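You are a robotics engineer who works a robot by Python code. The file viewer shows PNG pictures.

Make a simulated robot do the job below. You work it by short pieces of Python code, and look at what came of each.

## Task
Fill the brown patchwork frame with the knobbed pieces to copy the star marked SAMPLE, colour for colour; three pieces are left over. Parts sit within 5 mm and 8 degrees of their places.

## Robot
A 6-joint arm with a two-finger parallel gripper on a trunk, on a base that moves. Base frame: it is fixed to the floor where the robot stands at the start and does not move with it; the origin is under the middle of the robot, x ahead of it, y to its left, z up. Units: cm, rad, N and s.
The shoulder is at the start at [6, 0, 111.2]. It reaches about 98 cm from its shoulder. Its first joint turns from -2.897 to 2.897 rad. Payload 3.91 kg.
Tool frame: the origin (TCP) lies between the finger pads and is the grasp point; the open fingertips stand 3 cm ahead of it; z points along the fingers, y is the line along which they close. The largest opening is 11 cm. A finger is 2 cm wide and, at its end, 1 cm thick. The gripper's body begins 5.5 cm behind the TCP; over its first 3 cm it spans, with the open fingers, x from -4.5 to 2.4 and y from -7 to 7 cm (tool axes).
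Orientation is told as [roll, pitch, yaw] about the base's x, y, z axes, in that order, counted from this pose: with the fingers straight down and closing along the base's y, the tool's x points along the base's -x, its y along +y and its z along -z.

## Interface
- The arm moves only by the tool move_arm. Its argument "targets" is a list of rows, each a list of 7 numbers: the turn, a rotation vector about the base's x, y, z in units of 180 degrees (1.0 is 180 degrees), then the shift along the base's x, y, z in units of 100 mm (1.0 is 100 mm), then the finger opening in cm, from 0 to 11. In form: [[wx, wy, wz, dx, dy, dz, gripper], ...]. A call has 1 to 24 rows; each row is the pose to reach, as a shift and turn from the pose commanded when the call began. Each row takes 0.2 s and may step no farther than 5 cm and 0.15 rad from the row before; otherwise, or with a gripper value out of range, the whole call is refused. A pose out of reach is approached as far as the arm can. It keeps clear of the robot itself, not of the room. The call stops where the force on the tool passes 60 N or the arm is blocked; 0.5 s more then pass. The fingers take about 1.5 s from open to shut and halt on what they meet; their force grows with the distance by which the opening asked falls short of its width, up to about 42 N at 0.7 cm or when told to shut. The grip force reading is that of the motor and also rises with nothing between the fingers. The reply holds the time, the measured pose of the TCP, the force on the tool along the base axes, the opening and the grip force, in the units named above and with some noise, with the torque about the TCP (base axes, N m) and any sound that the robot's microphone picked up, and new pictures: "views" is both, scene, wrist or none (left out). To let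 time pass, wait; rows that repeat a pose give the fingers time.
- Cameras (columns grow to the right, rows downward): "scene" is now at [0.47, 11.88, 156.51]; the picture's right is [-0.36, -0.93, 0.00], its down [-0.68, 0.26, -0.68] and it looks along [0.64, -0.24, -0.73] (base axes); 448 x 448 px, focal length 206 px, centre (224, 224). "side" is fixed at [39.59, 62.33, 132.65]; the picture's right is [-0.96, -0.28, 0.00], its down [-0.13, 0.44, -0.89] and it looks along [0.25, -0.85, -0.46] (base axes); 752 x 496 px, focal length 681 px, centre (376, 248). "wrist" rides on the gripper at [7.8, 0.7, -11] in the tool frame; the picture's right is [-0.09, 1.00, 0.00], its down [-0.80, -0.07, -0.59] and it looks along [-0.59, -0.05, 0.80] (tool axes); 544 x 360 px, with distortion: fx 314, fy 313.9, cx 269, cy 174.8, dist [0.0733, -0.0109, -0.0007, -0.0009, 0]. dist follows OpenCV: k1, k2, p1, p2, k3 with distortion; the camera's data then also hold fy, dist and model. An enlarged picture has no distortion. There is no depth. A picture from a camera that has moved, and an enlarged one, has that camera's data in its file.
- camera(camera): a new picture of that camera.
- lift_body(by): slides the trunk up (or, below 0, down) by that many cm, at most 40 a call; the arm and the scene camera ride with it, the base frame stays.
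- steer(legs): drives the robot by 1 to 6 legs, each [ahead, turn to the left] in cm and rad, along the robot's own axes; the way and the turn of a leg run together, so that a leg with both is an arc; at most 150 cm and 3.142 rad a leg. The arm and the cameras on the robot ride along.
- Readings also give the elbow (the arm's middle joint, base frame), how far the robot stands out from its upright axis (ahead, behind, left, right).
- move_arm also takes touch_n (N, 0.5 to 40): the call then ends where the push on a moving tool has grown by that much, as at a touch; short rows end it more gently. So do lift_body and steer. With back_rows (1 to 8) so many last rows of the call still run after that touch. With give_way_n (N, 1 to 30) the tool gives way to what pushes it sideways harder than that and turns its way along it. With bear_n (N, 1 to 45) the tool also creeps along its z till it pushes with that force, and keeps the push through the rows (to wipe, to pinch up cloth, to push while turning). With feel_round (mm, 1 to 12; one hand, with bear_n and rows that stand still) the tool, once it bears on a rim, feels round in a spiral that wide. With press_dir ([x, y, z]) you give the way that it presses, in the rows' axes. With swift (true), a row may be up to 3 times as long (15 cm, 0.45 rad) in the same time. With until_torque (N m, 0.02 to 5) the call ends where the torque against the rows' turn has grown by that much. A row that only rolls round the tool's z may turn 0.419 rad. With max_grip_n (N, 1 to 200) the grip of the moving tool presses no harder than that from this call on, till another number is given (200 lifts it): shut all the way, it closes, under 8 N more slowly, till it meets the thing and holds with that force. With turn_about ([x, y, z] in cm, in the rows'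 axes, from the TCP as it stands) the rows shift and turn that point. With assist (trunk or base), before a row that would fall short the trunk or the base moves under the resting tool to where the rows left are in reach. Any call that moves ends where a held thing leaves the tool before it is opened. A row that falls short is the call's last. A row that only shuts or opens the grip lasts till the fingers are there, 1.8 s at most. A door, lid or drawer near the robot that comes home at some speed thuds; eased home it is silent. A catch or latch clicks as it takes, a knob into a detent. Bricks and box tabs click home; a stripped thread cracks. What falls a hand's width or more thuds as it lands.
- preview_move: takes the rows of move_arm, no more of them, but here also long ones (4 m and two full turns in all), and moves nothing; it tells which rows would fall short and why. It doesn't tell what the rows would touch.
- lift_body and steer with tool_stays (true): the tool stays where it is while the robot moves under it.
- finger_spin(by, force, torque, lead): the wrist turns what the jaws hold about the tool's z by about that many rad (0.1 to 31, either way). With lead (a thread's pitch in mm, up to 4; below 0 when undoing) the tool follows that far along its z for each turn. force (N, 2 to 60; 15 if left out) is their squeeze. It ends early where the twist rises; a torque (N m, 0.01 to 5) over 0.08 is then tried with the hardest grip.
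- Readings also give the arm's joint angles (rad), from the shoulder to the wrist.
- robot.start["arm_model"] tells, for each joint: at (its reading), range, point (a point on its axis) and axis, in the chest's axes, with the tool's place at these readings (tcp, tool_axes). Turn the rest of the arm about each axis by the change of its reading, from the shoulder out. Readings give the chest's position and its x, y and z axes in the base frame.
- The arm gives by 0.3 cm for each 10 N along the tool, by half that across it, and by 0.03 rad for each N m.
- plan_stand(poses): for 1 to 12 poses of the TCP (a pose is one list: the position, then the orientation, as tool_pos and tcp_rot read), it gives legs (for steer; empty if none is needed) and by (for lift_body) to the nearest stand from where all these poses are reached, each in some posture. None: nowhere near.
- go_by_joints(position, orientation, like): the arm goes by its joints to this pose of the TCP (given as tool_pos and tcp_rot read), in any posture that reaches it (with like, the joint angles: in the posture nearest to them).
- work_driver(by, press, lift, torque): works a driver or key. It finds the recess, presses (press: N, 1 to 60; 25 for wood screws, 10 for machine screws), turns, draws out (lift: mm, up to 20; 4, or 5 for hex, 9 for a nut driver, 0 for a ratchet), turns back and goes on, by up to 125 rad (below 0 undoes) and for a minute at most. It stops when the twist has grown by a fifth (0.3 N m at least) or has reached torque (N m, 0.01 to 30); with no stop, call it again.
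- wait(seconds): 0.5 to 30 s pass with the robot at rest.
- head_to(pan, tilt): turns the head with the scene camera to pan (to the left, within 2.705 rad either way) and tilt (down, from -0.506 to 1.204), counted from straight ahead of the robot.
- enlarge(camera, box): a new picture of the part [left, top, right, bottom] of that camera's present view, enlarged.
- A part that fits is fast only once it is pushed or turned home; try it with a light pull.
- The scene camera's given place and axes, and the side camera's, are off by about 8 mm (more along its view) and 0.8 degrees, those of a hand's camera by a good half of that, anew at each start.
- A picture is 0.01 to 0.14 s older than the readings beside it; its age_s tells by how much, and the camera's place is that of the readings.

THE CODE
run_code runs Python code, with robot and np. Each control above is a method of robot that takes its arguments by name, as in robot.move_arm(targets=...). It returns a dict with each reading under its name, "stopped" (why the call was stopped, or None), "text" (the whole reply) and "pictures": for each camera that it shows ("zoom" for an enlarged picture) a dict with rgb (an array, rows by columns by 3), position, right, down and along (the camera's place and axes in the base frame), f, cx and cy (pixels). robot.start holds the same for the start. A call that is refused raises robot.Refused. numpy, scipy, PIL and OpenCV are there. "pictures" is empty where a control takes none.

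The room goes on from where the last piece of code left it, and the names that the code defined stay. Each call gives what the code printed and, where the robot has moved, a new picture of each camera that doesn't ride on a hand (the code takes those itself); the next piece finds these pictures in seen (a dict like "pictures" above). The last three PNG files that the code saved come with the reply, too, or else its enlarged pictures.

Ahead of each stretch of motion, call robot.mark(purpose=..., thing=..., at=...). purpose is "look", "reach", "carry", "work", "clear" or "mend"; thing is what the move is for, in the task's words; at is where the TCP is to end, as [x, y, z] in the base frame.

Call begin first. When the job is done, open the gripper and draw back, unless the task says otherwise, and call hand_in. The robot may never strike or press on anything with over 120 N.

Request:
begin()

```text
The code runs in /workdir/runs/start0.
time: 0.0
tool_pos: [24.65, -39.87, 110.23]
tcp_rot: [-0.002, -0.001, 0.001]
force: [-0.1, -0.1, -0.8]
moment: [0.0, -0.01, -0.04]
finger_gap: 11.01
gripper_force: 0.0
joint angles: [1.134, 0.204, 0.0, 1.997, 0.0, 0.941, -1.134]
elbow: [11.04, -10.76, 149.55]
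trunk travel left (down, up): [-53.7, 7.3]
robot x, y, heading: [0.13, 0.08, 0.0]
stands out: [29.9, 26.0, 26.3, 46.8]
chest position: [0.04, -0.08, 111.06]
chest axes: [[1.0, 0.0, 0.0], [0.0, 1.0, 0.0], [0.0, 0.0, 1.0]]
head pan, tilt: [-0.367, 0.819]
at 0 s; pictures: scene, side
```

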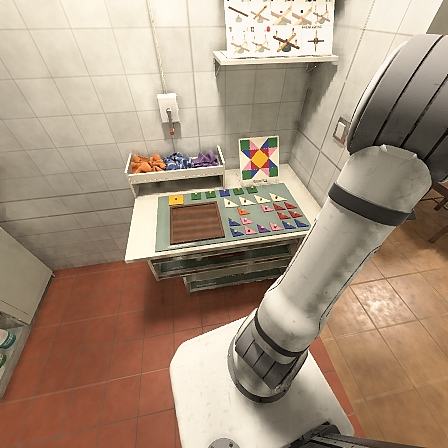

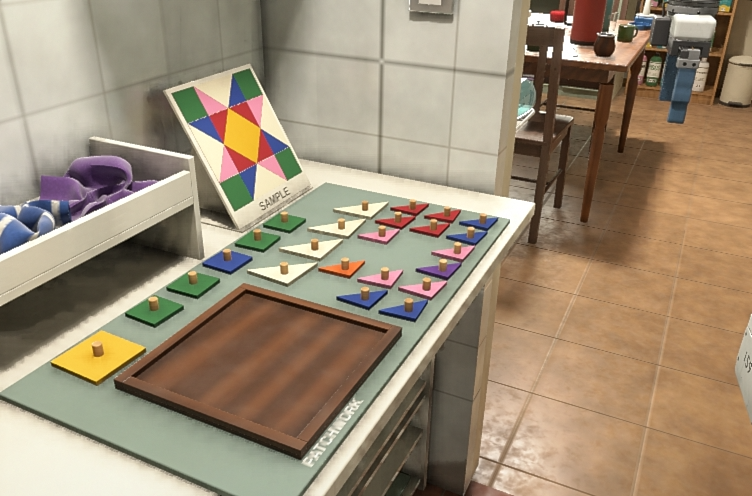

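```python
from PIL import Image
print(robot.start.keys())
print(robot.start['text'])
print(robot.start['arm_model'])
def sv(p,name):
    Image.fromarray(p['rgb']).save(name)
def info(p):
    return {k:v for k,v in p.items() if k!='rgb'}
for k,p in robot.start['pictures'].items(): print(k,info(p),p['rgb'].shape)
r=robot.enlarge(camera='scene',box=[228,125,293,190]); z1=r['pictures']['zoom']; print(info(z1),z1['rgb'].shape); sv(z1,'a.png')
r=robot.enlarge(camera='scene',box=[150,130,320,300]); z2=r['pictures']['zoom']; print(info(z2)); sv(z2,'b.png')
r=robot.enlarge(camera='side',box=[150,55,330,235]); z3=r['pictures']['zoom']; print(info(z3),z3['rgb'].shape); sv(z3,'c.png')
```

```text
dict_keys(['stopped', 'text', 'time', 'tool_pos', 'tcp_rot', 'force', 'moment', 'finger_gap', 'gripper_force', 'joint angles', 'elbow', 'trunk travel left (down, up)', 'robot x, y, heading', 'stands out', 'chest position', 'chest axes', 'head pan, tilt', 'pictures', 'arm_model'])
time: 0.0
tool_pos: [24.65, -39.87, 110.23]
tcp_rot: [-0.002, -0.001, 0.001]
force: [-0.1, -0.1, -0.8]
moment: [0.0, -0.01, -0.04]
finger_gap: 11.01
gripper_force: 0.0
joint angles: [1.134, 0.204, 0.0, 1.997, 0.0, 0.941, -1.134]
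elbow: [11.04, -10.76, 149.55]
trunk travel left (down, up): [-53.7, 7.3]
robot x, y, heading: [0.13, 0.08, 0.0]
stands out: [29.9, 26.0, 26.3, 46.8]
chest position: [0.04, -0.08, 111.06]
chest axes: [[1.0, 0.0, 0.0], [0.0, 1.0, 0.0], [0.0, 0.0, 1.0]]
head pan, tilt: [-0.367, 0.819]
{'at': [1.13481, 0.20385, 0.0, 1.99753, 0.0, 0.94021, -1.13481], 'range': [[-2.86234, 2.86234], [-1.46608, 2.05949], [0.0, 0.0], [0.03491, 2.56563], [-2.86234, 2.86234], [-2.00713, 2.00713], [-3.00197, 3.00197]], 'point': [[6.0, 0.0, -15.98], [6.0, 0.0, 0.02], [7.02, -2.2, 11.77], [10.98, -10.7, 38.42], [15.96, -21.39, 34.49], [24.54, -39.81, 19.66], [24.54, -39.81, 12.66]], 'axis': [[0.0, 0.0, -1.0], [0.9065, 0.4222, 0.0], [0.0, 0.0, 0.0], [0.9065, 0.4222, 0.0], [0.341, -0.7321, -0.5896], [0.9065, 0.4223, 0.0], [0.0, -0.0001, -1.0]], 'slides': [False, False, False, False, False, False, False], 'tcp': [24.54, -39.81, -0.84], 'tool_axes': [[-1.0, 0.0, 0.0], [0.0, 1.0, -0.0001], [0.0, -0.0001, -1.0]]}
scene {'position': array([  0.47,  11.88, 156.51]), 'right': array([-0.3584, -0.9336,  0.    ]), 'down': array([-0.6817,  0.2617, -0.6832]), 'along': array([ 0.6378, -0.2449, -0.7302]), 'f': 205.6, 'cx': 224.0, 'cy': 224.0, 'age_s': 0.041} (448, 448, 3)
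wrist {'position': array([ 16.88, -38.99, 121.34]), 'right': array([ 8.700e-02,  9.962e-01, -9.000e-04]), 'down': array([ 0.8007, -0.0694,  0.595 ]), 'along': array([ 0.5927, -0.0525, -0.8036]), 'f': 314.0, 'cx': 269.0, 'cy': 174.8, 'fy': 313.9, 'dist': array([ 0.0733, -0.0109, -0.0007, -0.0009,  0.    ]), 'model': 'radial', 'age_s': 0.047} (360, 544, 3)
side {'position': array([ 39.59,  62.33, 132.65]), 'right': array([-0.9609, -0.277 ,  0.    ]), 'down': array([-0.1272,  0.4414, -0.8882]), 'along': array([ 0.246 , -0.8535, -0.4594]), 'f': 681.4, 'cx': 376.0, 'cy': 248.0, 'age_s': 0.037} (496, 752, 3)
{'position': array([  0.47,  11.88, 156.51]), 'right': array([-0.3584, -0.9336,  0.    ]), 'down': array([-0.6817,  0.2617, -0.6832]), 'along': array([ 0.6378, -0.2449, -0.7302]), 'f': 1416.8, 'cx': -27.6, 'cy': 682.3, 'age_s': 0.041} (448, 448, 3)
{'position': array([  0.47,  11.88, 156.51]), 'right': array([-0.3584, -0.9336,  0.    ]), 'down': array([-0.6817,  0.2617, -0.6832]), 'along': array([ 0.6378, -0.2449, -0.7302]), 'f': 541.7, 'cx': 195.0, 'cy': 247.7, 'age_s': 0.041}
{'position': array([ 39.59,  62.33, 132.65]), 'right': array([-0.9609, -0.277 ,  0.    ]), 'down': array([-0.1272,  0.4414, -0.8882]), 'along': array([ 0.246 , -0.8535, -0.4594]), 'f': 1877.6, 'cx': 750.8, 'cy': 531.8, 'age_s': 0.037} (496, 752, 3)
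at 0 s; pictures: a.png, b.png, c.png
```

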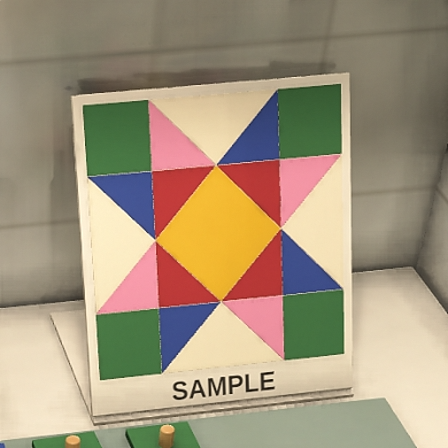

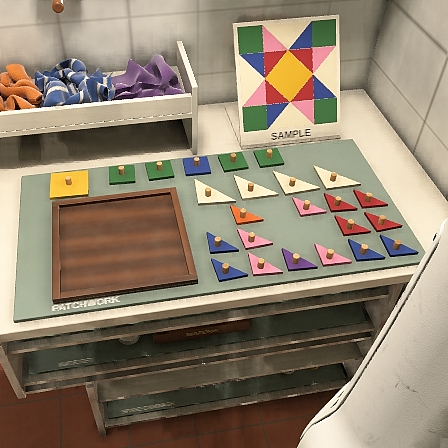

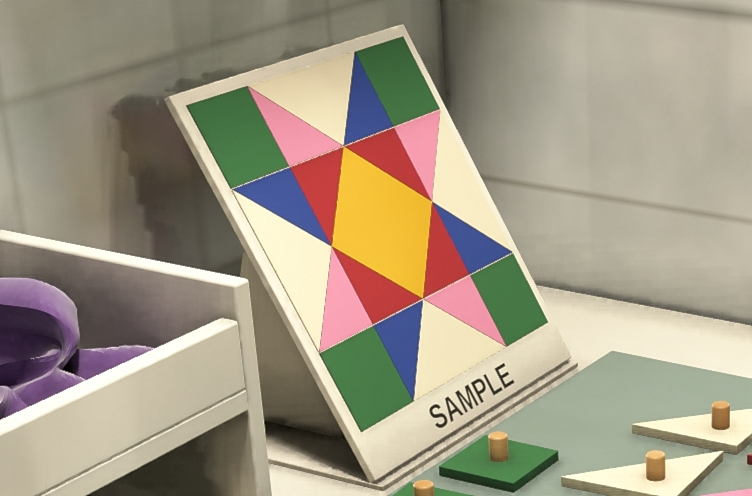

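```python
Z={}
def zoom(cam,box,name):
    r=robot.enlarge(camera=cam,box=box); z=r['pictures']['zoom']; Z[name]=z; sv(z,name+'.png'); print(name,z['f'],z['cx'],z['cy'],z['rgb'].shape); return z
zoom('scene',[160,180,235,255],'s1')
zoom('scene',[215,175,290,250],'s2')
zoom('scene',[245,170,320,245],'s3')
```

```text
s1 1227.9 382.3 262.8 (448, 448, 3)
s2 1227.9 53.8 292.7 (448, 448, 3)
s3 1227.9 -125.4 322.6 (448, 448, 3)
at 0 s; pictures: s1.png, s2.png, s3.png
```

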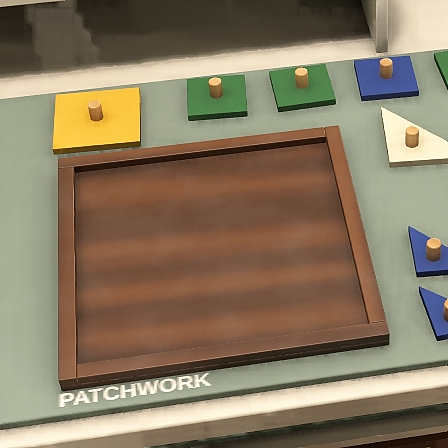

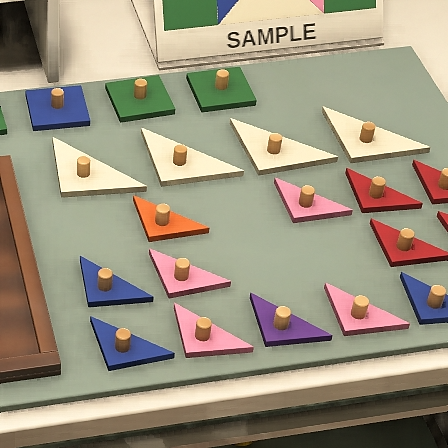

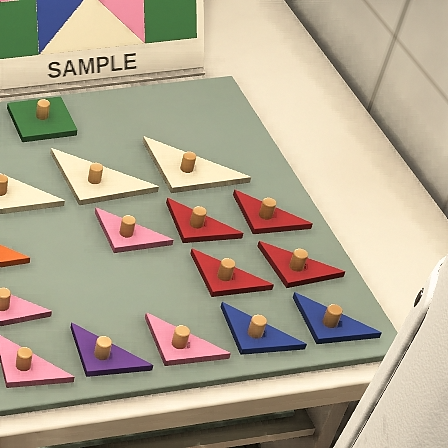

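```python
zoom('side',[100,265,415,473],'d1')
zoom('side',[300,185,520,330],'d2')
zoom('side',[40,195,350,400],'d3')
```

```text
d1 1624.8 658.6 -40.5 (496, 752, 3)
d2 2329.1 259.8 215.5 (496, 752, 3)
d3 1648.6 813.9 128.2 (496, 752, 3)
at 0 s; pictures: d1.png, d2.png, d3.png
```

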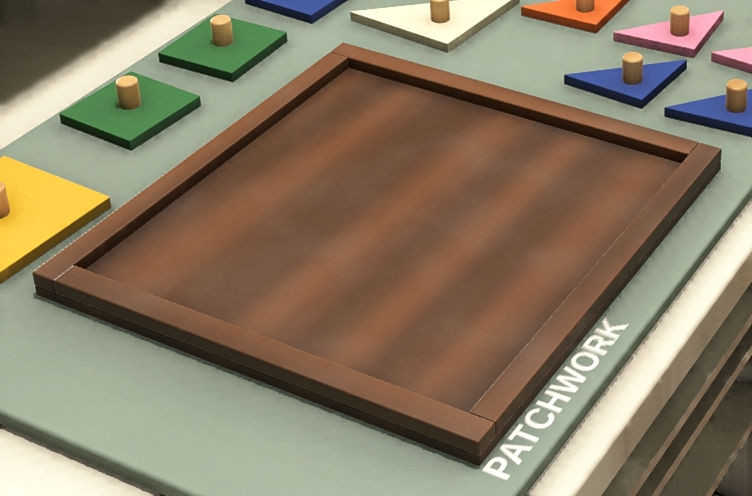

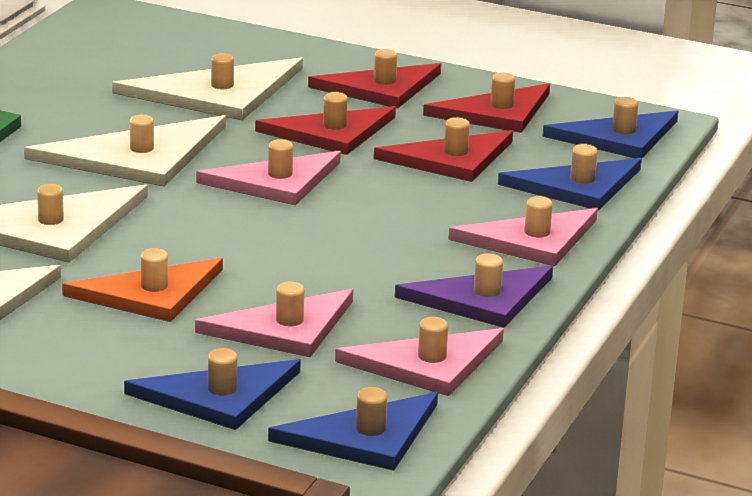

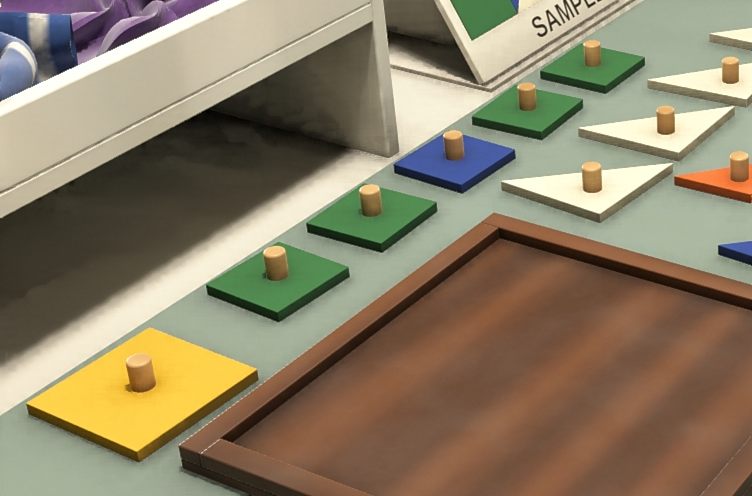

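```python
import cv2
np.set_printoptions(precision=3,suppress=True,linewidth=160)
def ray(p,uv):
    u,v=uv
    if 'dist' in p and p.get('dist') is not None:
        K=np.array([[p['f'],0,p['cx']],[0,p.get('fy',p['f']),p['cy']],[0,0,1]])
        x,y=cv2.undistortPoints(np.array([[[u,v]]],float),K,np.array(p['dist']))[0,0]
    else:
        x=(u-p['cx'])/p['f']; y=(v-p['cy'])/p['f']
    d=p['right']*x+p['down']*y+p['along']
    return np.array(p['position'],float),d/np.linalg.norm(d)
def tri(rs):
    A=np.zeros((3,3));b=np.zeros(3)
    for o,d in rs:
        M=np.eye(3)-np.outer(d,d);A+=M;b+=M@o
    X=np.linalg.solve(A,b)
    return X,[np.linalg.norm(np.cross(X-o,d)) for o,d in rs]
def onz(p,uv,z):
    o,d=ray(p,uv); return o+d*(z-o[2])/d[2]
C={'Y':(('s1',95,104),('d3',139,359)),
'G1':(('s1',215,81),('d3',275,251)),
'G2':(('s1',301,71),('d3',370,189)),
'BS':(('s1',386,62),('d3',453,135)),
'G3':(('s2',140,82),('d3',527,87)),
'G4':(('s2',222,73),('d3',592,44)),
'C1':(('s2',83,160),('d3',592,167)),
'C2':(('s2',180,148),('d2',50,189)),
'C3':(('s2',275,137),('d2',141,120)),
'C4':(('s2',368,126),('d2',222,58)),
'O':(('s2',162,208),('d2',154,254)),
'P1':(('s2',307,190),('d2',280,145)),
'R1':(('s2',379,181),('d2',335,97)),
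'R2':(('s3',269,202),('d2',385,54)),
'R3':(('s3',228,263),('d2',457,122)),
'R4':(('s3',301,254),('d2',503,77)),
'B1':(('s2',105,273),('d2',222,355)),
'P2':(('s2',182,263),('d2',290,288)),
'B2':(('s2',123,333),('d2',372,395)),
'P3':(('s2',203,322),('d2',433,323)),
'V':(('s2',283,312),('d2',488,260)),
'P4':(('s2',361,301),('d2',539,202)),
'B3':(('s3',259,320),('d2',584,149)),
'B4':(('s3',334,309),('d2',626,102)),
'Ffl':(('s1',58,160),('d1',33,274)),
'Ffr':(('s1',339,126),('d1',344,43)),
'Fnr':(('s1',389,333),('d1',721,149)),
'Fnl':(('s1',60,380),('d1',481,445)),
}
P0={}
for k,(a,b) in C.items():
    X,e=tri([ray(Z[a[0]],a[1:]),ray(Z[b[0]],b[1:])]); P0[k]=X; print(k,X,np.round(e,2))
for a,b in [('Ffl','Ffr'),('Ffr','Fnr'),('Fnr','Fnl'),('Fnl','Ffl')]:
    d=P0[b]-P0[a]; print(np.linalg.norm(d),np.degrees(np.arctan2(d[1],d[0])))
sv(robot.start['pictures']['wrist'],'w.png')
```

```text
Y [92.173  5.066 83.557] [0.21 0.21]
G1 [91.401 -6.186 83.551] [0.26 0.26]
G2 [ 89.947 -14.233  83.494] [0.29 0.29]
BS [ 88.548 -22.356  83.326] [0.29 0.29]
G3 [ 87.062 -30.358  83.306] [0.35 0.35]
G4 [ 85.693 -38.524  83.155] [0.34 0.34]
C1 [ 78.232 -20.839  83.395] [0.37 0.37]
C2 [ 76.712 -29.787  83.306] [0.37 0.37]
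C3 [ 75.212 -38.787  83.08 ] [0.37 0.37]
C4 [ 73.663 -47.777  82.93 ] [0.38 0.38]
O [ 69.897 -24.873  83.374] [0.38 0.38]
P1 [ 67.697 -37.97   83.068] [0.39 0.39]
R1 [ 66.616 -44.693  82.878] [0.4 0.4]
R2 [ 65.518 -51.247  82.735] [0.42 0.42]
R3 [ 59.91  -43.393  82.905] [0.41 0.41]
R4 [ 58.803 -50.074  82.677] [0.4 0.4]
B1 [ 64.385 -17.202  83.409] [0.39 0.39]
P2 [ 63.246 -23.672  83.303] [0.39 0.39]
B2 [ 57.735 -15.956  83.402] [0.45 0.45]
P3 [ 56.608 -22.395  83.335] [0.43 0.43]
V [ 55.5   -29.003  83.087] [0.4 0.4]
P4 [ 54.344 -35.527  82.997] [0.42 0.42]
B3 [ 53.253 -42.17   82.842] [0.42 0.42]
B4 [ 52.128 -48.722  82.713] [0.47 0.47]
Ffl [86.769  9.7   82.632] [0.24 0.24]
Ffr [ 82.254 -15.289  82.466] [0.3 0.3]
Fnr [ 57.294 -10.501  82.568] [0.45 0.45]
Fnl [61.617 14.352 82.818] [0.51 0.51]
25.39426322961522 -100.24071251434657
25.415309900577782 169.14058080338438
25.227409031422617 80.13378765726074
25.579406588316687 -10.478926042093244
at 0 s; pictures: w.png
```

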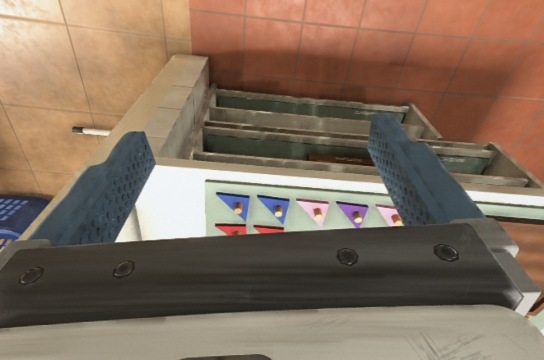

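```python
import time,pickle
def mosaic(cam,box,s=6):
    W,H={'scene':(448,448),'side':(752,496),'wrist':(544,360)}[cam]
    tw,th=W/s,H/s
    l,t,r_,b=box
    nx=int(np.ceil((r_-l-2)/(tw-2)));ny=int(np.ceil((b-t-2)/(th-2)))
    tiles=[]
    for j in range(ny):
        for i in range(nx):
            x0=l+i*(tw-2);y0=t+j*(th-2)
            x0=min(x0,W-tw);y0=min(y0,H-th)
            tiles.append(robot.enlarge(camera=cam,box=[x0,y0,x0+tw,y0+th])['pictures']['zoom'])
    f=tiles[0]['f'];cx=tiles[0]['cx'];cy=tiles[0]['cy']
    OW=int(round((r_-l)*s));OH=int(round((b-t)*s))
    acc=np.zeros((OH,OW,3),np.float32);wt=np.zeros((OH,OW),np.float32)
    w=np.ones((H,W),np.float32)*1e-3;w[3:-3,3:-3]=1
    for z in tiles:
        k=f/z['f']
        M=np.array([[k,0,cx-k*z['cx']+0.5*(k-1)],[0,k,cy-k*z['cy']+0.5*(k-1)]])
        acc+=cv2.warpAffine(z['rgb'].astype(np.float32)*w[...,None],M,(OW,OH));wt+=cv2.warpAffine(w,M,(OW,OH))
    out=dict(tiles[0]);out['rgb']=np.clip(acc/np.maximum(wt,1e-9)[...,None]+0.5,0,255).astype(np.uint8)
    for k in ['position','right','down','along']: out[k]=np.mean([z[k] for z in tiles],0)
    out['tiles']=[(z['f'],z['cx'],z['cy']) for z in tiles]
    return out
t=time.time()
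SC0=mosaic('scene',[115,125,330,270]);print(time.time()-t,SC0['tiles'])
SD0=mosaic('side',[0,172,560,496]);print(time.time()-t,SD0['tiles'][:6])
sv(SC0,'sc0.png');Image.fromarray(SD0['rgb']).resize((1680,972),Image.LANCZOS).save('sd0.png')
for i in range(4):
    r=robot.camera(camera='wrist');p=r['pictures']['wrist'];print(r.keys() if i==0 else '',p['position'],p['along'],p['right'])
print(r['text'])
```

```text
3.182016134262085 [(1232.9, 653.7, 593.7), (1232.9, 218.0, 593.7), (1232.9, -217.7, 593.7), (1232.9, 653.7, 158.0), (1234.5, 218.0, 157.9), (1232.9, -217.7, 158.0)]
19.038638591766357 [(4086.6, 2255.1, 455.8), (4086.1, 1515.4, 455.8), (4086.6, 775.7, 455.8), (4086.6, 36.2, 455.8), (4086.1, -703.4, 455.8), (4089.3, 2256.6, -28.1)]
dict_keys(['stopped', 'text', 'taken', 'pictures']) [ 16.88 -38.99 121.34] [ 0.593 -0.052 -0.804] [ 0.087  0.996 -0.001]
 [ 16.88 -38.99 121.34] [ 0.593 -0.052 -0.804] [ 0.087  0.996 -0.001]
 [ 16.88 -38.99 121.34] [ 0.593 -0.052 -0.804] [ 0.087  0.996 -0.001]
 [ 16.88 -38.99 121.34] [ 0.593 -0.052 -0.804] [ 0.087  0.996 -0.001]
taken
at 0 s; pictures: sc0.png, sd0.png
```

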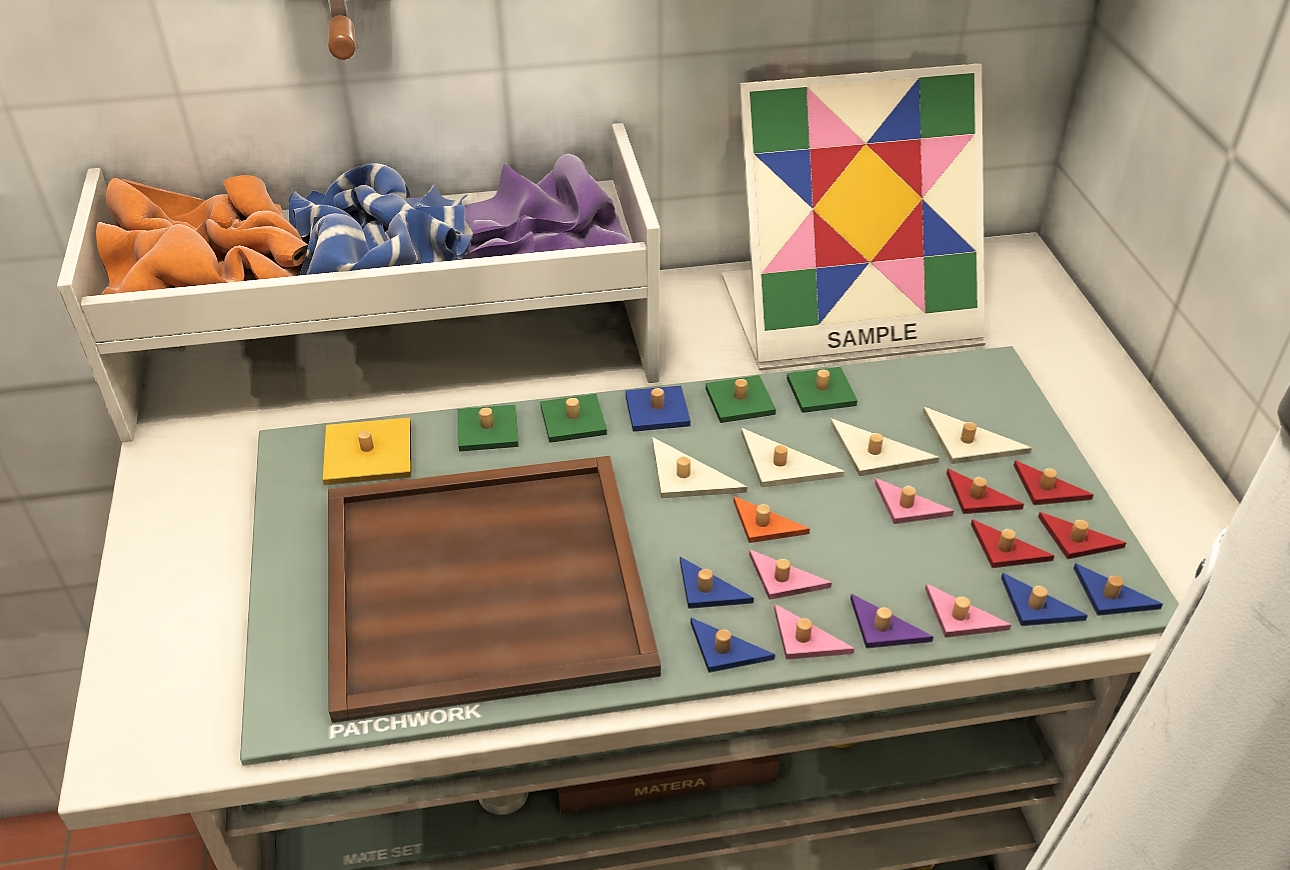

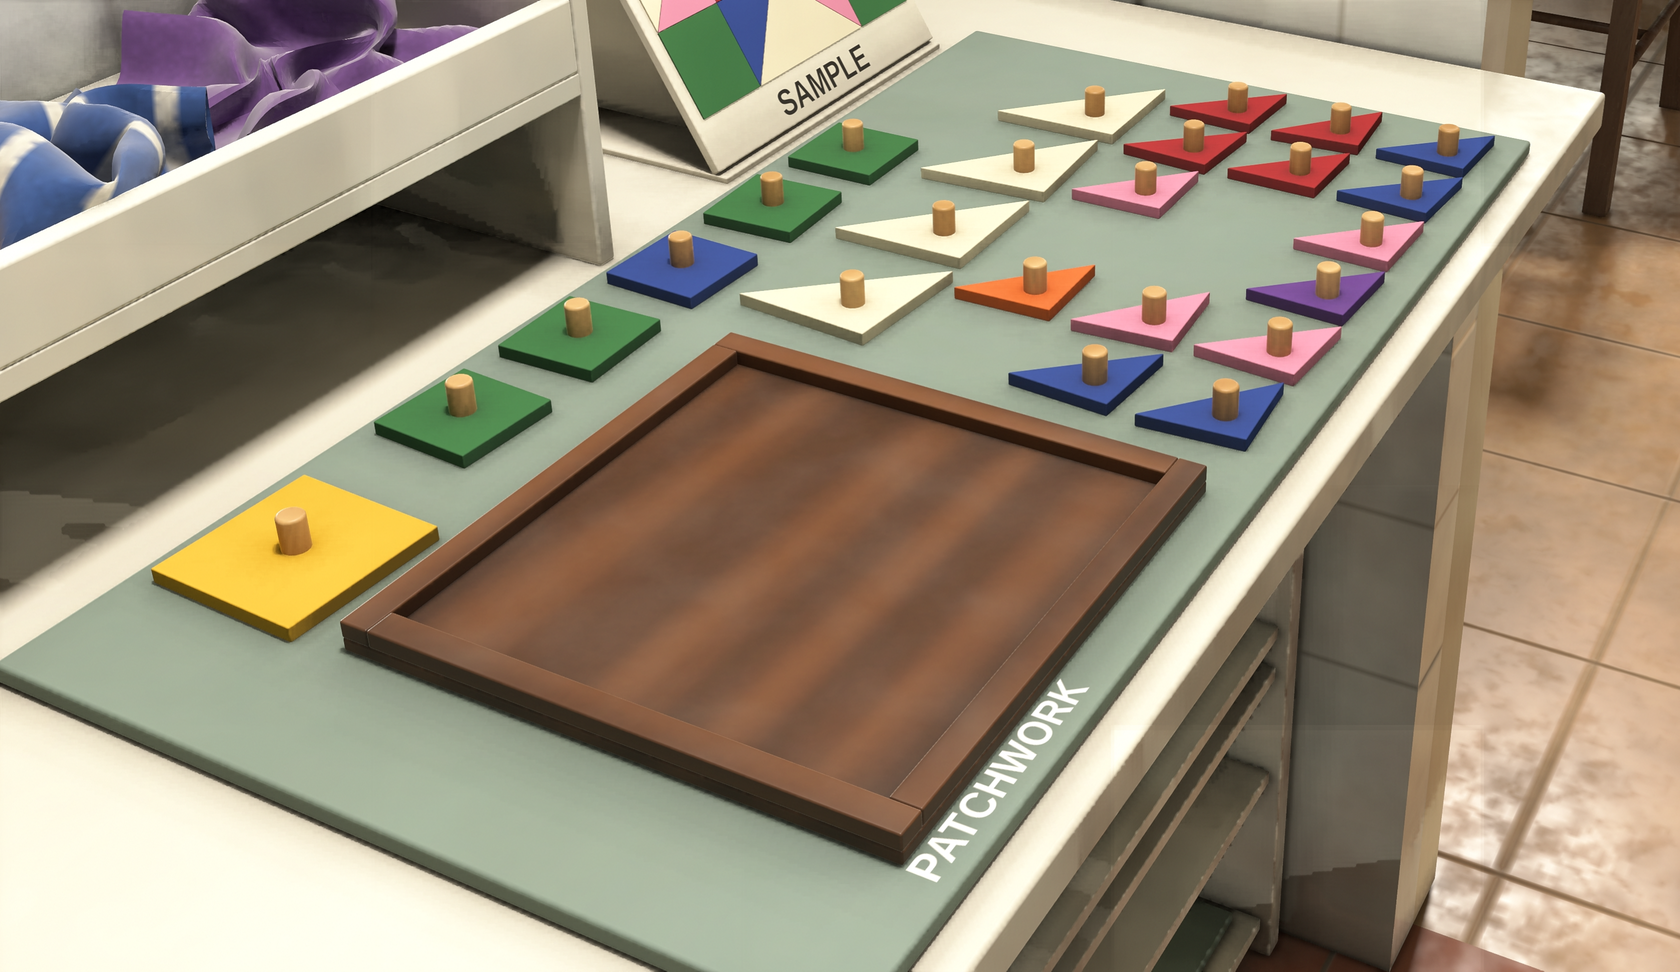

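```python
lib=r'''
import numpy as np, cv2
from scipy.spatial.transform import Rotation as Rot
from scipy.optimize import least_squares
from scipy.ndimage import map_coordinates, gaussian_filter1d
from PIL import Image
def orth(M):
    u,s,vt=np.linalg.svd(M); return u@vt
def campose(p,d=None):
    R=orth(np.array([p['right'],p['down'],p['along']],float).T); c=np.array(p['position'],float)
    if d is not None:
        c=c+R@d[:3]; R=R@Rot.from_rotvec(d[3:]).as_matrix()
    return R,c
def proj(p,Rc,X):
    R,c=Rc; q=(np.asarray(X,float)-c)@R
    return np.stack([p['cx']+p['f']*q[...,0]/q[...,2],p['cy']+p['f']*q[...,1]/q[...,2]],-1)
def backz(p,Rc,uv,z):
    R,c=Rc; uv=np.asarray(uv,float)
    d=np.stack([(uv[...,0]-p['cx'])/p['f'],(uv[...,1]-p['cy'])/p['f'],np.ones(uv.shape[:-1])],-1)@R.T
    return c+d*((z-c[2])/d[...,2])[...,None]
def kind(n):
    if n=='Y': return 'S'
    if n[0]=='G' or n=='BS': return 's'
    if n[0]=='C': return 'T'
    if n=='F': return 'F'
    return 't'
def R2(a): return np.array([[np.cos(a),-np.sin(a)],[np.sin(a),np.cos(a)]])
def sq(s): return np.array([[1,-1],[1,1],[-1,1],[-1,-1]])*s/2
def poly(k,G):
    if k in 'sS': return sq(G[k][0])
    a,d=G[k]; h=a/np.sqrt(2)     # leg, knob-to-apex distance; +x points to the right-angle apex
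    return np.array([[d,0],[d-h,h],[d-h,-h]])
def wpoly(k,G,q): return poly(k,G)@R2(q[2]).T+q[:2]
def ring(P,z):
    A=np.c_[P,np.full(len(P),z)]; return np.stack([A,np.roll(A,-1,0)],1)
def segs(k,G,q,zb):
    if k=='F':
        O=sq(G['Fo'][0])@R2(q[2]).T+q[:2]; I=(sq(G['Fi'][0])@R2(q[2]).T+q[:2])
        zt=zb+G['Fb'][0]+G['Fh'][0]
        return np.concatenate([ring(O,zt),ring(I[::-1],zt),ring(O,zb),ring(I[::-1],zb+G['Fb'][0])])
    P=wpoly(k,G,q)
    return np.concatenate([ring(P,zb+G['th'][0]),ring(P,zb)])
def knobhull(p,Rc,G,q,zb,m=0.0):
    a=np.linspace(0,2*np.pi,24,endpoint=False); r=G['kr'][0]+m
    c=np.c_[q[0]+r*np.cos(a),q[1]+r*np.sin(a)]
    X=np.r_[np.c_[c,np.full(24,zb+G['th'][0])],np.c_[c,np.full(24,zb+G['th'][0]+G['kh'][0]+m)]]
    return cv2.convexHull(proj(p,Rc,X).astype(np.float32))[:,0]
def fimg(p):
    if 'fl' not in p: p['fl']=p['rgb'].astype(np.float32)
    return p['fl']
def search(p,uv,n,w,sig=0.8,tl=2.0,minstr=5.0):
    im=fimg(p); st=0.25
    s=np.arange(-w-3*sig,w+3*sig+1e-6,st); t=np.stack([-n[:,1],n[:,0]],1)
    pr=0
    for o in np.linspace(-tl,tl,5):
        q=(uv[:,None,:]+s[None,:,None]*n[:,None,:]+o*t[:,None,:]-0.5).astype(np.float32)
        pr=pr+cv2.remap(im,q[...,0],q[...,1],cv2.INTER_LINEAR,borderMode=cv2.BORDER_REPLICATE)/5
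    g=np.linalg.norm(gaussian_filter1d(pr,sig/st,axis=1,order=1),axis=2)/st
    pk=np.zeros_like(g,bool); pk[:,1:-1]=(g[:,1:-1]>=g[:,:-2])&(g[:,1:-1]>g[:,2:]); pk&=(np.abs(s)<=w)[None]
    sc=np.where(pk,g*np.exp(-0.5*(s/(0.8*w))**2)[None],0)
    i=np.clip(sc.argmax(1),1,len(s)-2); r=np.arange(len(uv))
    a,b,c=g[r,i-1],g[r,i],g[r,i+1]
    off=s[i]+st*np.clip(0.5*(a-c)/np.minimum(a-2*b+c,-1e-9),-1,1)
    return uv+off[:,None]*n,(sc[r,i]>0)&(b>minstr)
def inimg(p,uv,m):
    H,W=p['rgb'].shape[:2]; return (uv[:,0]>m)&(uv[:,0]<W-m)&(uv[:,1]>m)&(uv[:,1]<H-m)
def free(mask,uv):
    H,W=mask.shape; return mask[np.clip(uv[:,1].astype(int),0,H-1),np.clip(uv[:,0].astype(int),0,W-1)]==0
def nrm(p,uv): return np.c_[(uv[:,0]-p['cx'])/p['f'],(uv[:,1]-p['cy'])/p['f'],np.ones(len(uv))]
def observe(p,Rc,G,objs,wcm,names=None,step=0.25,bottom=True,extra=None):
    """objs: name -> (q,zb). gives name -> (edge index, rays, knob side, knob rays)"""
    R,c=Rc; base=np.zeros(p['rgb'].shape[:2],np.uint8)
    if p.get('mask') is not None: base|=p['mask']
    if extra is not None: base|=extra
    mask=base.copy()
    for n,(q,zb) in objs.items():
        if n!='F' and (np.r_[q[:2],zb]-c)@R[:,2]>4: cv2.fillConvexPoly(mask,np.round(knobhull(p,Rc,G,q,zb,0.15)).astype(np.int32),1)
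    out={}
    for n in (names or objs):
        q,zb=objs[n]; k=kind(n); S=segs(k,G,q,zb); E=[];D=[]
        for i,(A,B) in enumerate(S):
            L=np.linalg.norm(B-A); t=(B-A)/L; no=np.array([t[1],-t[0],0])
            mid=(A+B)/2; v=c-mid; fac=no@v/abs(v[2])
            low=i>=len(S)//2
            if low and (fac<0.2 or not bottom): continue
            X=A+np.arange(0.35,L-0.35,step)[:,None]*t
            if k=='F' and i>=12: X=X[5:-5]
            dep=(X-c)@R[:,2]; X=X[dep>3]; dep=dep[dep>3]
            if len(X)==0: continue
            uv=proj(p,Rc,X); tt=proj(p,Rc,X+0.01*t)-uv; tt/=np.linalg.norm(tt,axis=1)[:,None]; nn=np.c_[-tt[:,1],tt[:,0]]
            ok=inimg(p,uv,6)&free(mask,uv)
            if ok.sum()<2: continue
            w=max(1.5,wcm*p['f']/np.median(dep[ok]))
            m,g=search(p,uv[ok],nn[ok],w,sig=p.get('sig',0.8),minstr=p.get('minstr',4))
            g&=free(mask,m)
            E+= [i]*g.sum(); D.append(nrm(p,m[g]))
        KS=[];KD=[]
        if k!='F' and (np.r_[q[:2],zb]-c)@R[:,2]>4:
            v=q[:2]-c[:2]; hd=np.linalg.norm(v); v=v/hd; s_=np.array([-v[1],v[0]])
            if hd>0.25*(c[2]-zb):
              for sg in (1,-1):
                r=G['kr'][0]; xy=q[:2]+sg*s_*r*np.sqrt(1-(r/hd)**2)-v*r*r/hd
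                X=np.c_[np.tile(xy,(6,1)),zb+G['th'][0]+np.linspace(0.25,G['kh'][0]-0.35,6)]
                uv=proj(p,Rc,X); tt=proj(p,Rc,X+[0,0,.01])-uv; tt/=np.linalg.norm(tt,axis=1)[:,None]; nn=np.c_[-tt[:,1],tt[:,0]]
                ok=inimg(p,uv,6)&free(base,uv)
                if ok.sum()<2: continue
                w=max(1.5,wcm*p['f']/((X[0]-c)@R[:,2]))
                m,g=search(p,uv[ok],nn[ok],w,sig=p.get('sig',0.8),tl=1.0,minstr=p.get('minstr',4))
                KS+=[sg]*g.sum(); KD.append(nrm(p,m[g]))
        if len(E)>3: out[n]=(np.array(E,int),np.concatenate(D),np.array(KS),np.concatenate(KD) if KD else np.zeros((0,3)))
    return out
def resid(Rc,G,k,q,zb,ob):
    """distances (cm) between the measured rays and the model's edges"""
    R,c=Rc; E,D,KS,KD=ob; S=segs(k,G,q,zb)[E]; d=D@R.T
    n=np.cross(d,S[:,1]-S[:,0]); n/=np.linalg.norm(n,axis=1)[:,None]
    r=((S[:,0]-c)*n).sum(1)
    if len(KS):
        d=(KD@R.T)[:,:2]; d/=np.linalg.norm(d,axis=1)[:,None]; v=q[:2]-c[:2]
        r=np.r_[r,(v[0]*d[:,1]-v[1]*d[:,0])-KS*G['kr'][0]]
    return r
def draw(p,Rc,G,objs,obs=None,scale=1.0,bottom=False):
    im=cv2.resize(p['rgb'],None,fx=scale,fy=scale,interpolation=cv2.INTER_AREA if scale<1 else cv2.INTER_CUBIC).copy()
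    I=lambda u:tuple(int(x) for x in np.round((np.clip(u,-1e4,1e4)*scale-0.5)*16))
    for n,(q,zb) in objs.items():
        S=segs(kind(n),G,q,zb)
        if ((S-Rc[1])@Rc[0][:,2]).min()<2 and n!='F': continue
        for A,B in (S if bottom else S[:len(S)//2]):
            X=A+np.linspace(0,1,20)[:,None]*(B-A); X=X[(X-Rc[1])@Rc[0][:,2]>3]
            if len(X)>1: cv2.line(im,I(proj(p,Rc,X[0])),I(proj(p,Rc,X[-1])),(0,255,255),1,cv2.LINE_AA,4)
        if n!='F':
            h=knobhull(p,Rc,G,q,zb); cv2.polylines(im,[np.array([I(u) for u in h],np.int32)],True,(0,255,255),1,cv2.LINE_AA,4)
    for n,ob in (obs or {}).items():
        for d in np.r_[ob[1],ob[3]]: cv2.circle(im,I(d[:2]*p['f']+[p['cx'],p['cy']]),16,(255,0,255),-1,cv2.LINE_AA,4)
    return im
def solve(par,keys,blocks,iters=8,verbose=False):
    """Gauss-Newton over a dict of arrays. blocks: (keys it depends on, function(par) -> residuals/sigma, robust)"""
    idx={};n=0
    for k in keys: idx[k]=n; n+=len(par[k])
    for it in range(iters):
        H=np.eye(n)*1e-6; g=np.zeros(n); cost=0
        for dep,fn,rob in blocks:
            r=fn(par); cols=[];J=[]
            for k in dep:
                if k not in idx: continue
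                for j in range(len(par[k])):
                    par[k][j]+=1e-5; J.append((fn(par)-r)/1e-5); par[k][j]-=1e-5; cols.append(idx[k]+j)
            if not cols: continue
            J=np.array(J).T; w=rob/(1+(r/1.5)**2) if rob else np.ones(len(r))
            H[np.ix_(cols,cols)]+=J.T@(J*w[:,None]); g[cols]+=J.T@(w*r); cost+=(w*r*r).sum()
        dx=-np.linalg.solve(H,g)
        for k in keys: par[k]=par[k]+dx[idx[k]:idx[k]+len(par[k])]
        if verbose: print(it,round(cost,1),np.abs(dx).max())
        if np.abs(dx).max()<2e-4: break
    sd=np.sqrt(np.diag(np.linalg.inv(H)))
    return {k:sd[idx[k]:idx[k]+len(par[k])] for k in keys}
'''
open('lib.py','w').write(lib); exec(lib)
names=[k for k in C if k[0]!='F']
A=lambda *a:np.array(a,float)
par={'d_sc0':np.zeros(6),'d_side':np.zeros(6),'zk':A(83.2),'zf':A(82.4),'F':A(72,-0.4,np.radians(-10.3)),'Fo':A(25.4)}
for n in names: par[n]=A(*P0[n][:2],0)
blocks=[]
def mk(n):
    def fn(P):
        if n[0]=='F':
            s={'Ffl':(1,1),'Ffr':(1,-1),'Fnr':(-1,-1),'Fnl':(-1,1)}[n]
            X=np.r_[P['F'][:2]+R2(P['F'][2])@A(*s)*P['Fo'][0]/2,P['zf']]
        else: X=np.r_[P[n][:2],P['zk']]
        a,b=C[n]
        return np.r_[proj(Z[a[0]],campose(Z[a[0]],P['d_sc0']),X)-a[1:]-0.5,proj(Z[b[0]],campose(Z[b[0]],P['d_side']),X)-b[1:]-0.5]
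    return fn
for n in C: blocks.append((['d_sc0','d_side','zk','zf','F','Fo']+([n] if n[0]!='F' else []),mk(n),0))
sg=A(.5,.5,.8,.009,.009,.009)
for k in ['d_sc0','d_side']: blocks.append(([k],lambda P,k=k:P[k]/sg,0))
sd=solve(par,list(par),blocks,verbose=True)
for k in ['d_sc0','d_side','zk','zf','F','Fo']: print(k,par[k],sd[k])
Rs=campose(SD0,par['d_side'])
for zt in [par['zk'][0]-1.5,par['zk'][0]-1.7]:
  for n,pts in {'Y':[(152,570),(304,474),(438,530),(290,629)],'B2':[(1135,416),(1283,383),(1245,439)],'C1':[(740,296),(952,272),(863,334)],'G2':[(499,344),(590,371),(660,323)]}.items():
    X=backz(SD0,Rs,np.array(pts)*2.+1,zt); print(n,np.linalg.norm(X-np.roll(X,1,0),axis=1),X.mean(0),par[n],np.linalg.norm(X[-1,:2]-par[n][:2]))
```

```text
0 3224.3 3.2488965660792526
1 52.7 0.06408203180905184
2 24.0 0.00043897881504059797
3 24.0 3.5463642731964036e-06
d_sc0 [ 0.014  0.459 -0.001 -0.001 -0.008 -0.007] [0.491 0.401 0.631 0.003 0.005 0.005]
d_side [-0.276 -0.366  0.066  0.007  0.011 -0.013] [0.464 0.436 0.609 0.002 0.005 0.003]
zk [85.389] [0.747]
zf [84.432] [0.753]
F [70.099  0.728 -0.175] [0.736 0.692 0.006]
Fo [24.62] [0.308]
Y [7.586 7.679 7.854 7.436] [89.416  6.495 83.889] [89.529  6.315  0.   ] 5.54983266703033
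B2 [5.159 7.495 5.202] [ 56.441 -14.554  83.889] [ 56.283 -14.486   0.   ] 2.2332942061660686
C1 [ 7.399 10.636  7.43 ] [ 76.269 -19.194  83.889] [ 76.104 -18.972   0.   ] 3.169553210225247
G2 [7.469 5.365 5.099] [ 86.592 -11.261  83.889] [ 87.422 -12.465   0.   ] 3.7162993482229894
Y [7.617 7.71  7.886 7.467] [89.618  6.268 83.689] [89.529  6.315  0.   ] 5.271555545247605
B2 [5.18  7.525 5.223] [ 56.509 -14.867  83.689] [ 56.283 -14.486   0.   ] 1.9578939539262952
C1 [ 7.429 10.68   7.46 ] [ 76.417 -19.526  83.689] [ 76.104 -18.972   0.   ] 2.8228764689832166
G2 [7.499 5.387 5.12 ] [ 86.783 -11.56   83.689] [ 87.422 -12.465   0.   ] 3.7295834059910438
at 0 s; pictures: none, as the robot has not moved
```

```python
par.update({'z0':A(par['zk'][0]-2.3),'th':A(0.6),'kh':A(1.7),'kr':A(0.62),'s':A(5.25),'S':A(7.65),'t':A(5.2,2.3),'T':A(7.45,3.2),'Fi':A(22.3),'Fb':A(0.55),'Fh':A(0.75)})
GK=['z0','th','kh','kr','s','S','t','T','Fo','Fi','Fb','Fh']
def rect(p,Rc,z,x0,x1,y0,y1,res=0.04,ang=0,org=(0,0)):
    xs=np.arange(x1,x0,-res);ys=np.arange(y1,y0,-res)
    X,Y=np.meshgrid(xs,ys,indexing='ij');XY=np.stack([X,Y],-1)@R2(ang).T+org
    uv=(proj(p,Rc,np.dstack([XY,np.full(X.shape,z)]))-0.5).astype(np.float32)
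    return cv2.remap(p['rgb'],uv[...,0],uv[...,1],cv2.INTER_CUBIC)
def colscore(p,Rc,k,q,zt):
    P=wpoly(k,par,q); c=P.mean(0)
    pts=np.concatenate([P[i]+np.linspace(.05,.95,14)[:,None]*(P[(i+1)%len(P)]-P[i]) for i in range(len(P))])
    f=lambda X:(lambda uv:cv2.remap(fimg(p),uv[None,:,0],uv[None,:,1],cv2.INTER_LINEAR)[0])((proj(p,Rc,np.c_[X,np.full(len(X),zt)])-.5).astype(np.float32))
    a=f(c+(pts-c)*0.93);b=f(c+(pts-c)*1.07);ref=np.median(f(c+(pts-c)*0.6),0)
    return np.minimum(np.linalg.norm(b-ref,axis=1),40).mean()-np.minimum(np.linalg.norm(a-ref,axis=1),40).mean()
Rc0=campose(SC0,par['d_sc0']);Rs=campose(SD0,par['d_side'])
for n in names:
    k=kind(n); base=-10 if k in 'sS' else 125
    an=np.radians(np.arange(base-20,base+20,0.5))
    sc=[sum(colscore(p,Rc,k,A(*par[n][:2],a),par['z0'][0]+.6) for p,Rc in [(SC0,Rc0),(SD0,Rs)]) for a in an]
    par[n][2]=an[np.argmax(gaussian_filter1d(sc,2))]
SD0['sig']=1.5;SD0['minstr']=2.0
views={'sc0':(SC0,'d_sc0',0.03),'sd0':(SD0,'d_side',0.015)}
def objs_now(P): return {n:(P[n],P['z0'][0]) for n in names+['F']}
def deps(n): 
    k=kind(n); return [n,'z0']+(['Fo','Fi','Fb','Fh'] if k=='F' else [k,'th','kr'])
def knobtop(n):
    def fn(P):
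        X=np.r_[P[n][:2],P['z0']+P['th']+P['kh']];a,b=C[n]
        return np.r_[proj(Z[a[0]],campose(Z[a[0]],P['d_sc0']),X)-a[1:]-0.5,proj(Z[b[0]],campose(Z[b[0]],P['d_side']),X)-b[1:]-0.5]/1.5
    return ([n,'z0','th','kh','d_sc0','d_side'],fn,0)
for wcm in [0.25,0.2,0.12,0.1]:
    blocks=[([k],lambda P,k=k:P[k]/sg,0) for k in ['d_sc0','d_side']]+[knobtop(n) for n in names]
    OB={}
    for vn,(p,dk,s_) in views.items():
        OB[vn]=observe(p,campose(p,par[dk]),par,objs_now(par),wcm)
        for n,ob in OB[vn].items():
            blocks.append(([dk]+deps(n),lambda P,p=p,dk=dk,n=n,ob=ob,s_=s_:resid(campose(p,P[dk]),P,kind(n),P[n],P['z0'][0],ob)/s_,0.15))
    sd=solve(par,['d_sc0','d_side','F']+GK+names,blocks,iters=6)
    print(wcm,[ (vn,round(np.median(np.abs(np.concatenate([resid(campose(p,par[dk]),par,kind(n),par[n],par['z0'][0],ob) for n,ob in OB[vn].items()]))),4)) for vn,(p,dk,_) in views.items()])
for k in ['d_sc0','d_side','F']+GK: print(k,par[k],sd[k])
for n in names: print(n,par[n][:2],round(np.degrees(par[n][2]),1),(par[n][:2]-par['F'][:2])@R2(par['F'][2]))
Image.fromarray(draw(SD0,campose(SD0,par['d_side']),par,objs_now(par),OB['sd0'],0.5)).save('o1.png')
Image.fromarray(draw(SC0,campose(SC0,par['d_sc0']),par,objs_now(par),None,1.8)[600:1350,520:2150]).save('o2.png')
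```

```text
0.25 [('sc0', np.float64(0.0231)), ('sd0', np.float64(0.0131))]
0.2 [('sc0', np.float64(0.0116)), ('sd0', np.float64(0.0048))]
0.12 [('sc0', np.float64(0.0096)), ('sd0', np.float64(0.0042))]
0.1 [('sc0', np.float64(0.0088)), ('sd0', np.float64(0.0038))]
d_sc0 [-0.924  0.517  1.16   0.003 -0.006 -0.006] [0.486 0.375 0.605 0.    0.004 0.004]
d_side [ 0.503 -0.965  0.965  0.009  0.009 -0.013] [0.456 0.416 0.587 0.    0.005 0.003]
F [68.902  1.53  -0.177] [0.665 0.616 0.006]
z0 [85.061] [0.722]
th [0.628] [0.008]
kh [1.492] [0.023]
kr [0.568] [0.007]
s [5.211] [0.062]
S [7.412] [0.088]
t [5.152 2.119] [0.061 0.026]
T [7.395 3.078] [0.088 0.041]
Fo [23.822] [0.281]
Fi [21.294] [0.251]
Fb [0.591] [0.01]
Fh [0.695] [0.01]
Y [87.692  6.98 ] -12.4 [17.541  8.666]
G1 [87.057 -3.67 ] -13.5 [18.786 -1.931]
G2 [ 85.701 -11.255] -8.2 [18.783 -9.636]
BS [ 84.346 -18.836] -12.2 [ 18.781 -17.337]
G3 [ 82.992 -26.421] -7.1 [ 18.78  -25.042]
G4 [ 81.638 -34.001] -9.3 [ 18.778 -32.742]
C1 [ 74.781 -17.627] 120.3 [  9.152 -17.827]
C2 [ 73.292 -25.958] 125.3 [  9.149 -26.289]
C3 [ 71.795 -34.275] 127.9 [  9.136 -34.74 ]
C4 [ 70.243 -42.473] 119.8 [  9.048 -43.083]
O [ 66.932 -21.47 ] 126.4 [  2.1   -22.988]
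P1 [ 64.764 -33.597] 125.5 [  2.096 -35.308]
R1 [ 63.682 -39.663] 120.9 [  2.095 -41.469]
R2 [ 62.601 -45.724] 122.0 [  2.096 -47.626]
R3 [ 57.427 -38.538] 123.6 [ -4.26 -41.46]
R4 [ 56.344 -44.598] 129.1 [ -4.261 -47.617]
B1 [ 61.758 -14.286] 120.9 [ -4.255 -16.825]
P2 [ 60.674 -20.349] 129.1 [ -4.257 -22.983]
B2 [ 55.502 -13.166] 128.6 [-10.611 -16.82 ]
P3 [ 54.416 -19.224] 120.8 [-10.616 -22.975]
V [ 53.337 -25.289] 121.6 [-10.613 -29.136]
P4 [ 52.251 -31.351] 122.9 [-10.617 -35.294]
B3 [ 51.173 -37.416] 120.6 [-10.613 -41.454]
B4 [ 50.089 -43.477] 121.9 [-10.617 -47.611]
at 0 s; pictures: o1.png, o2.png
```

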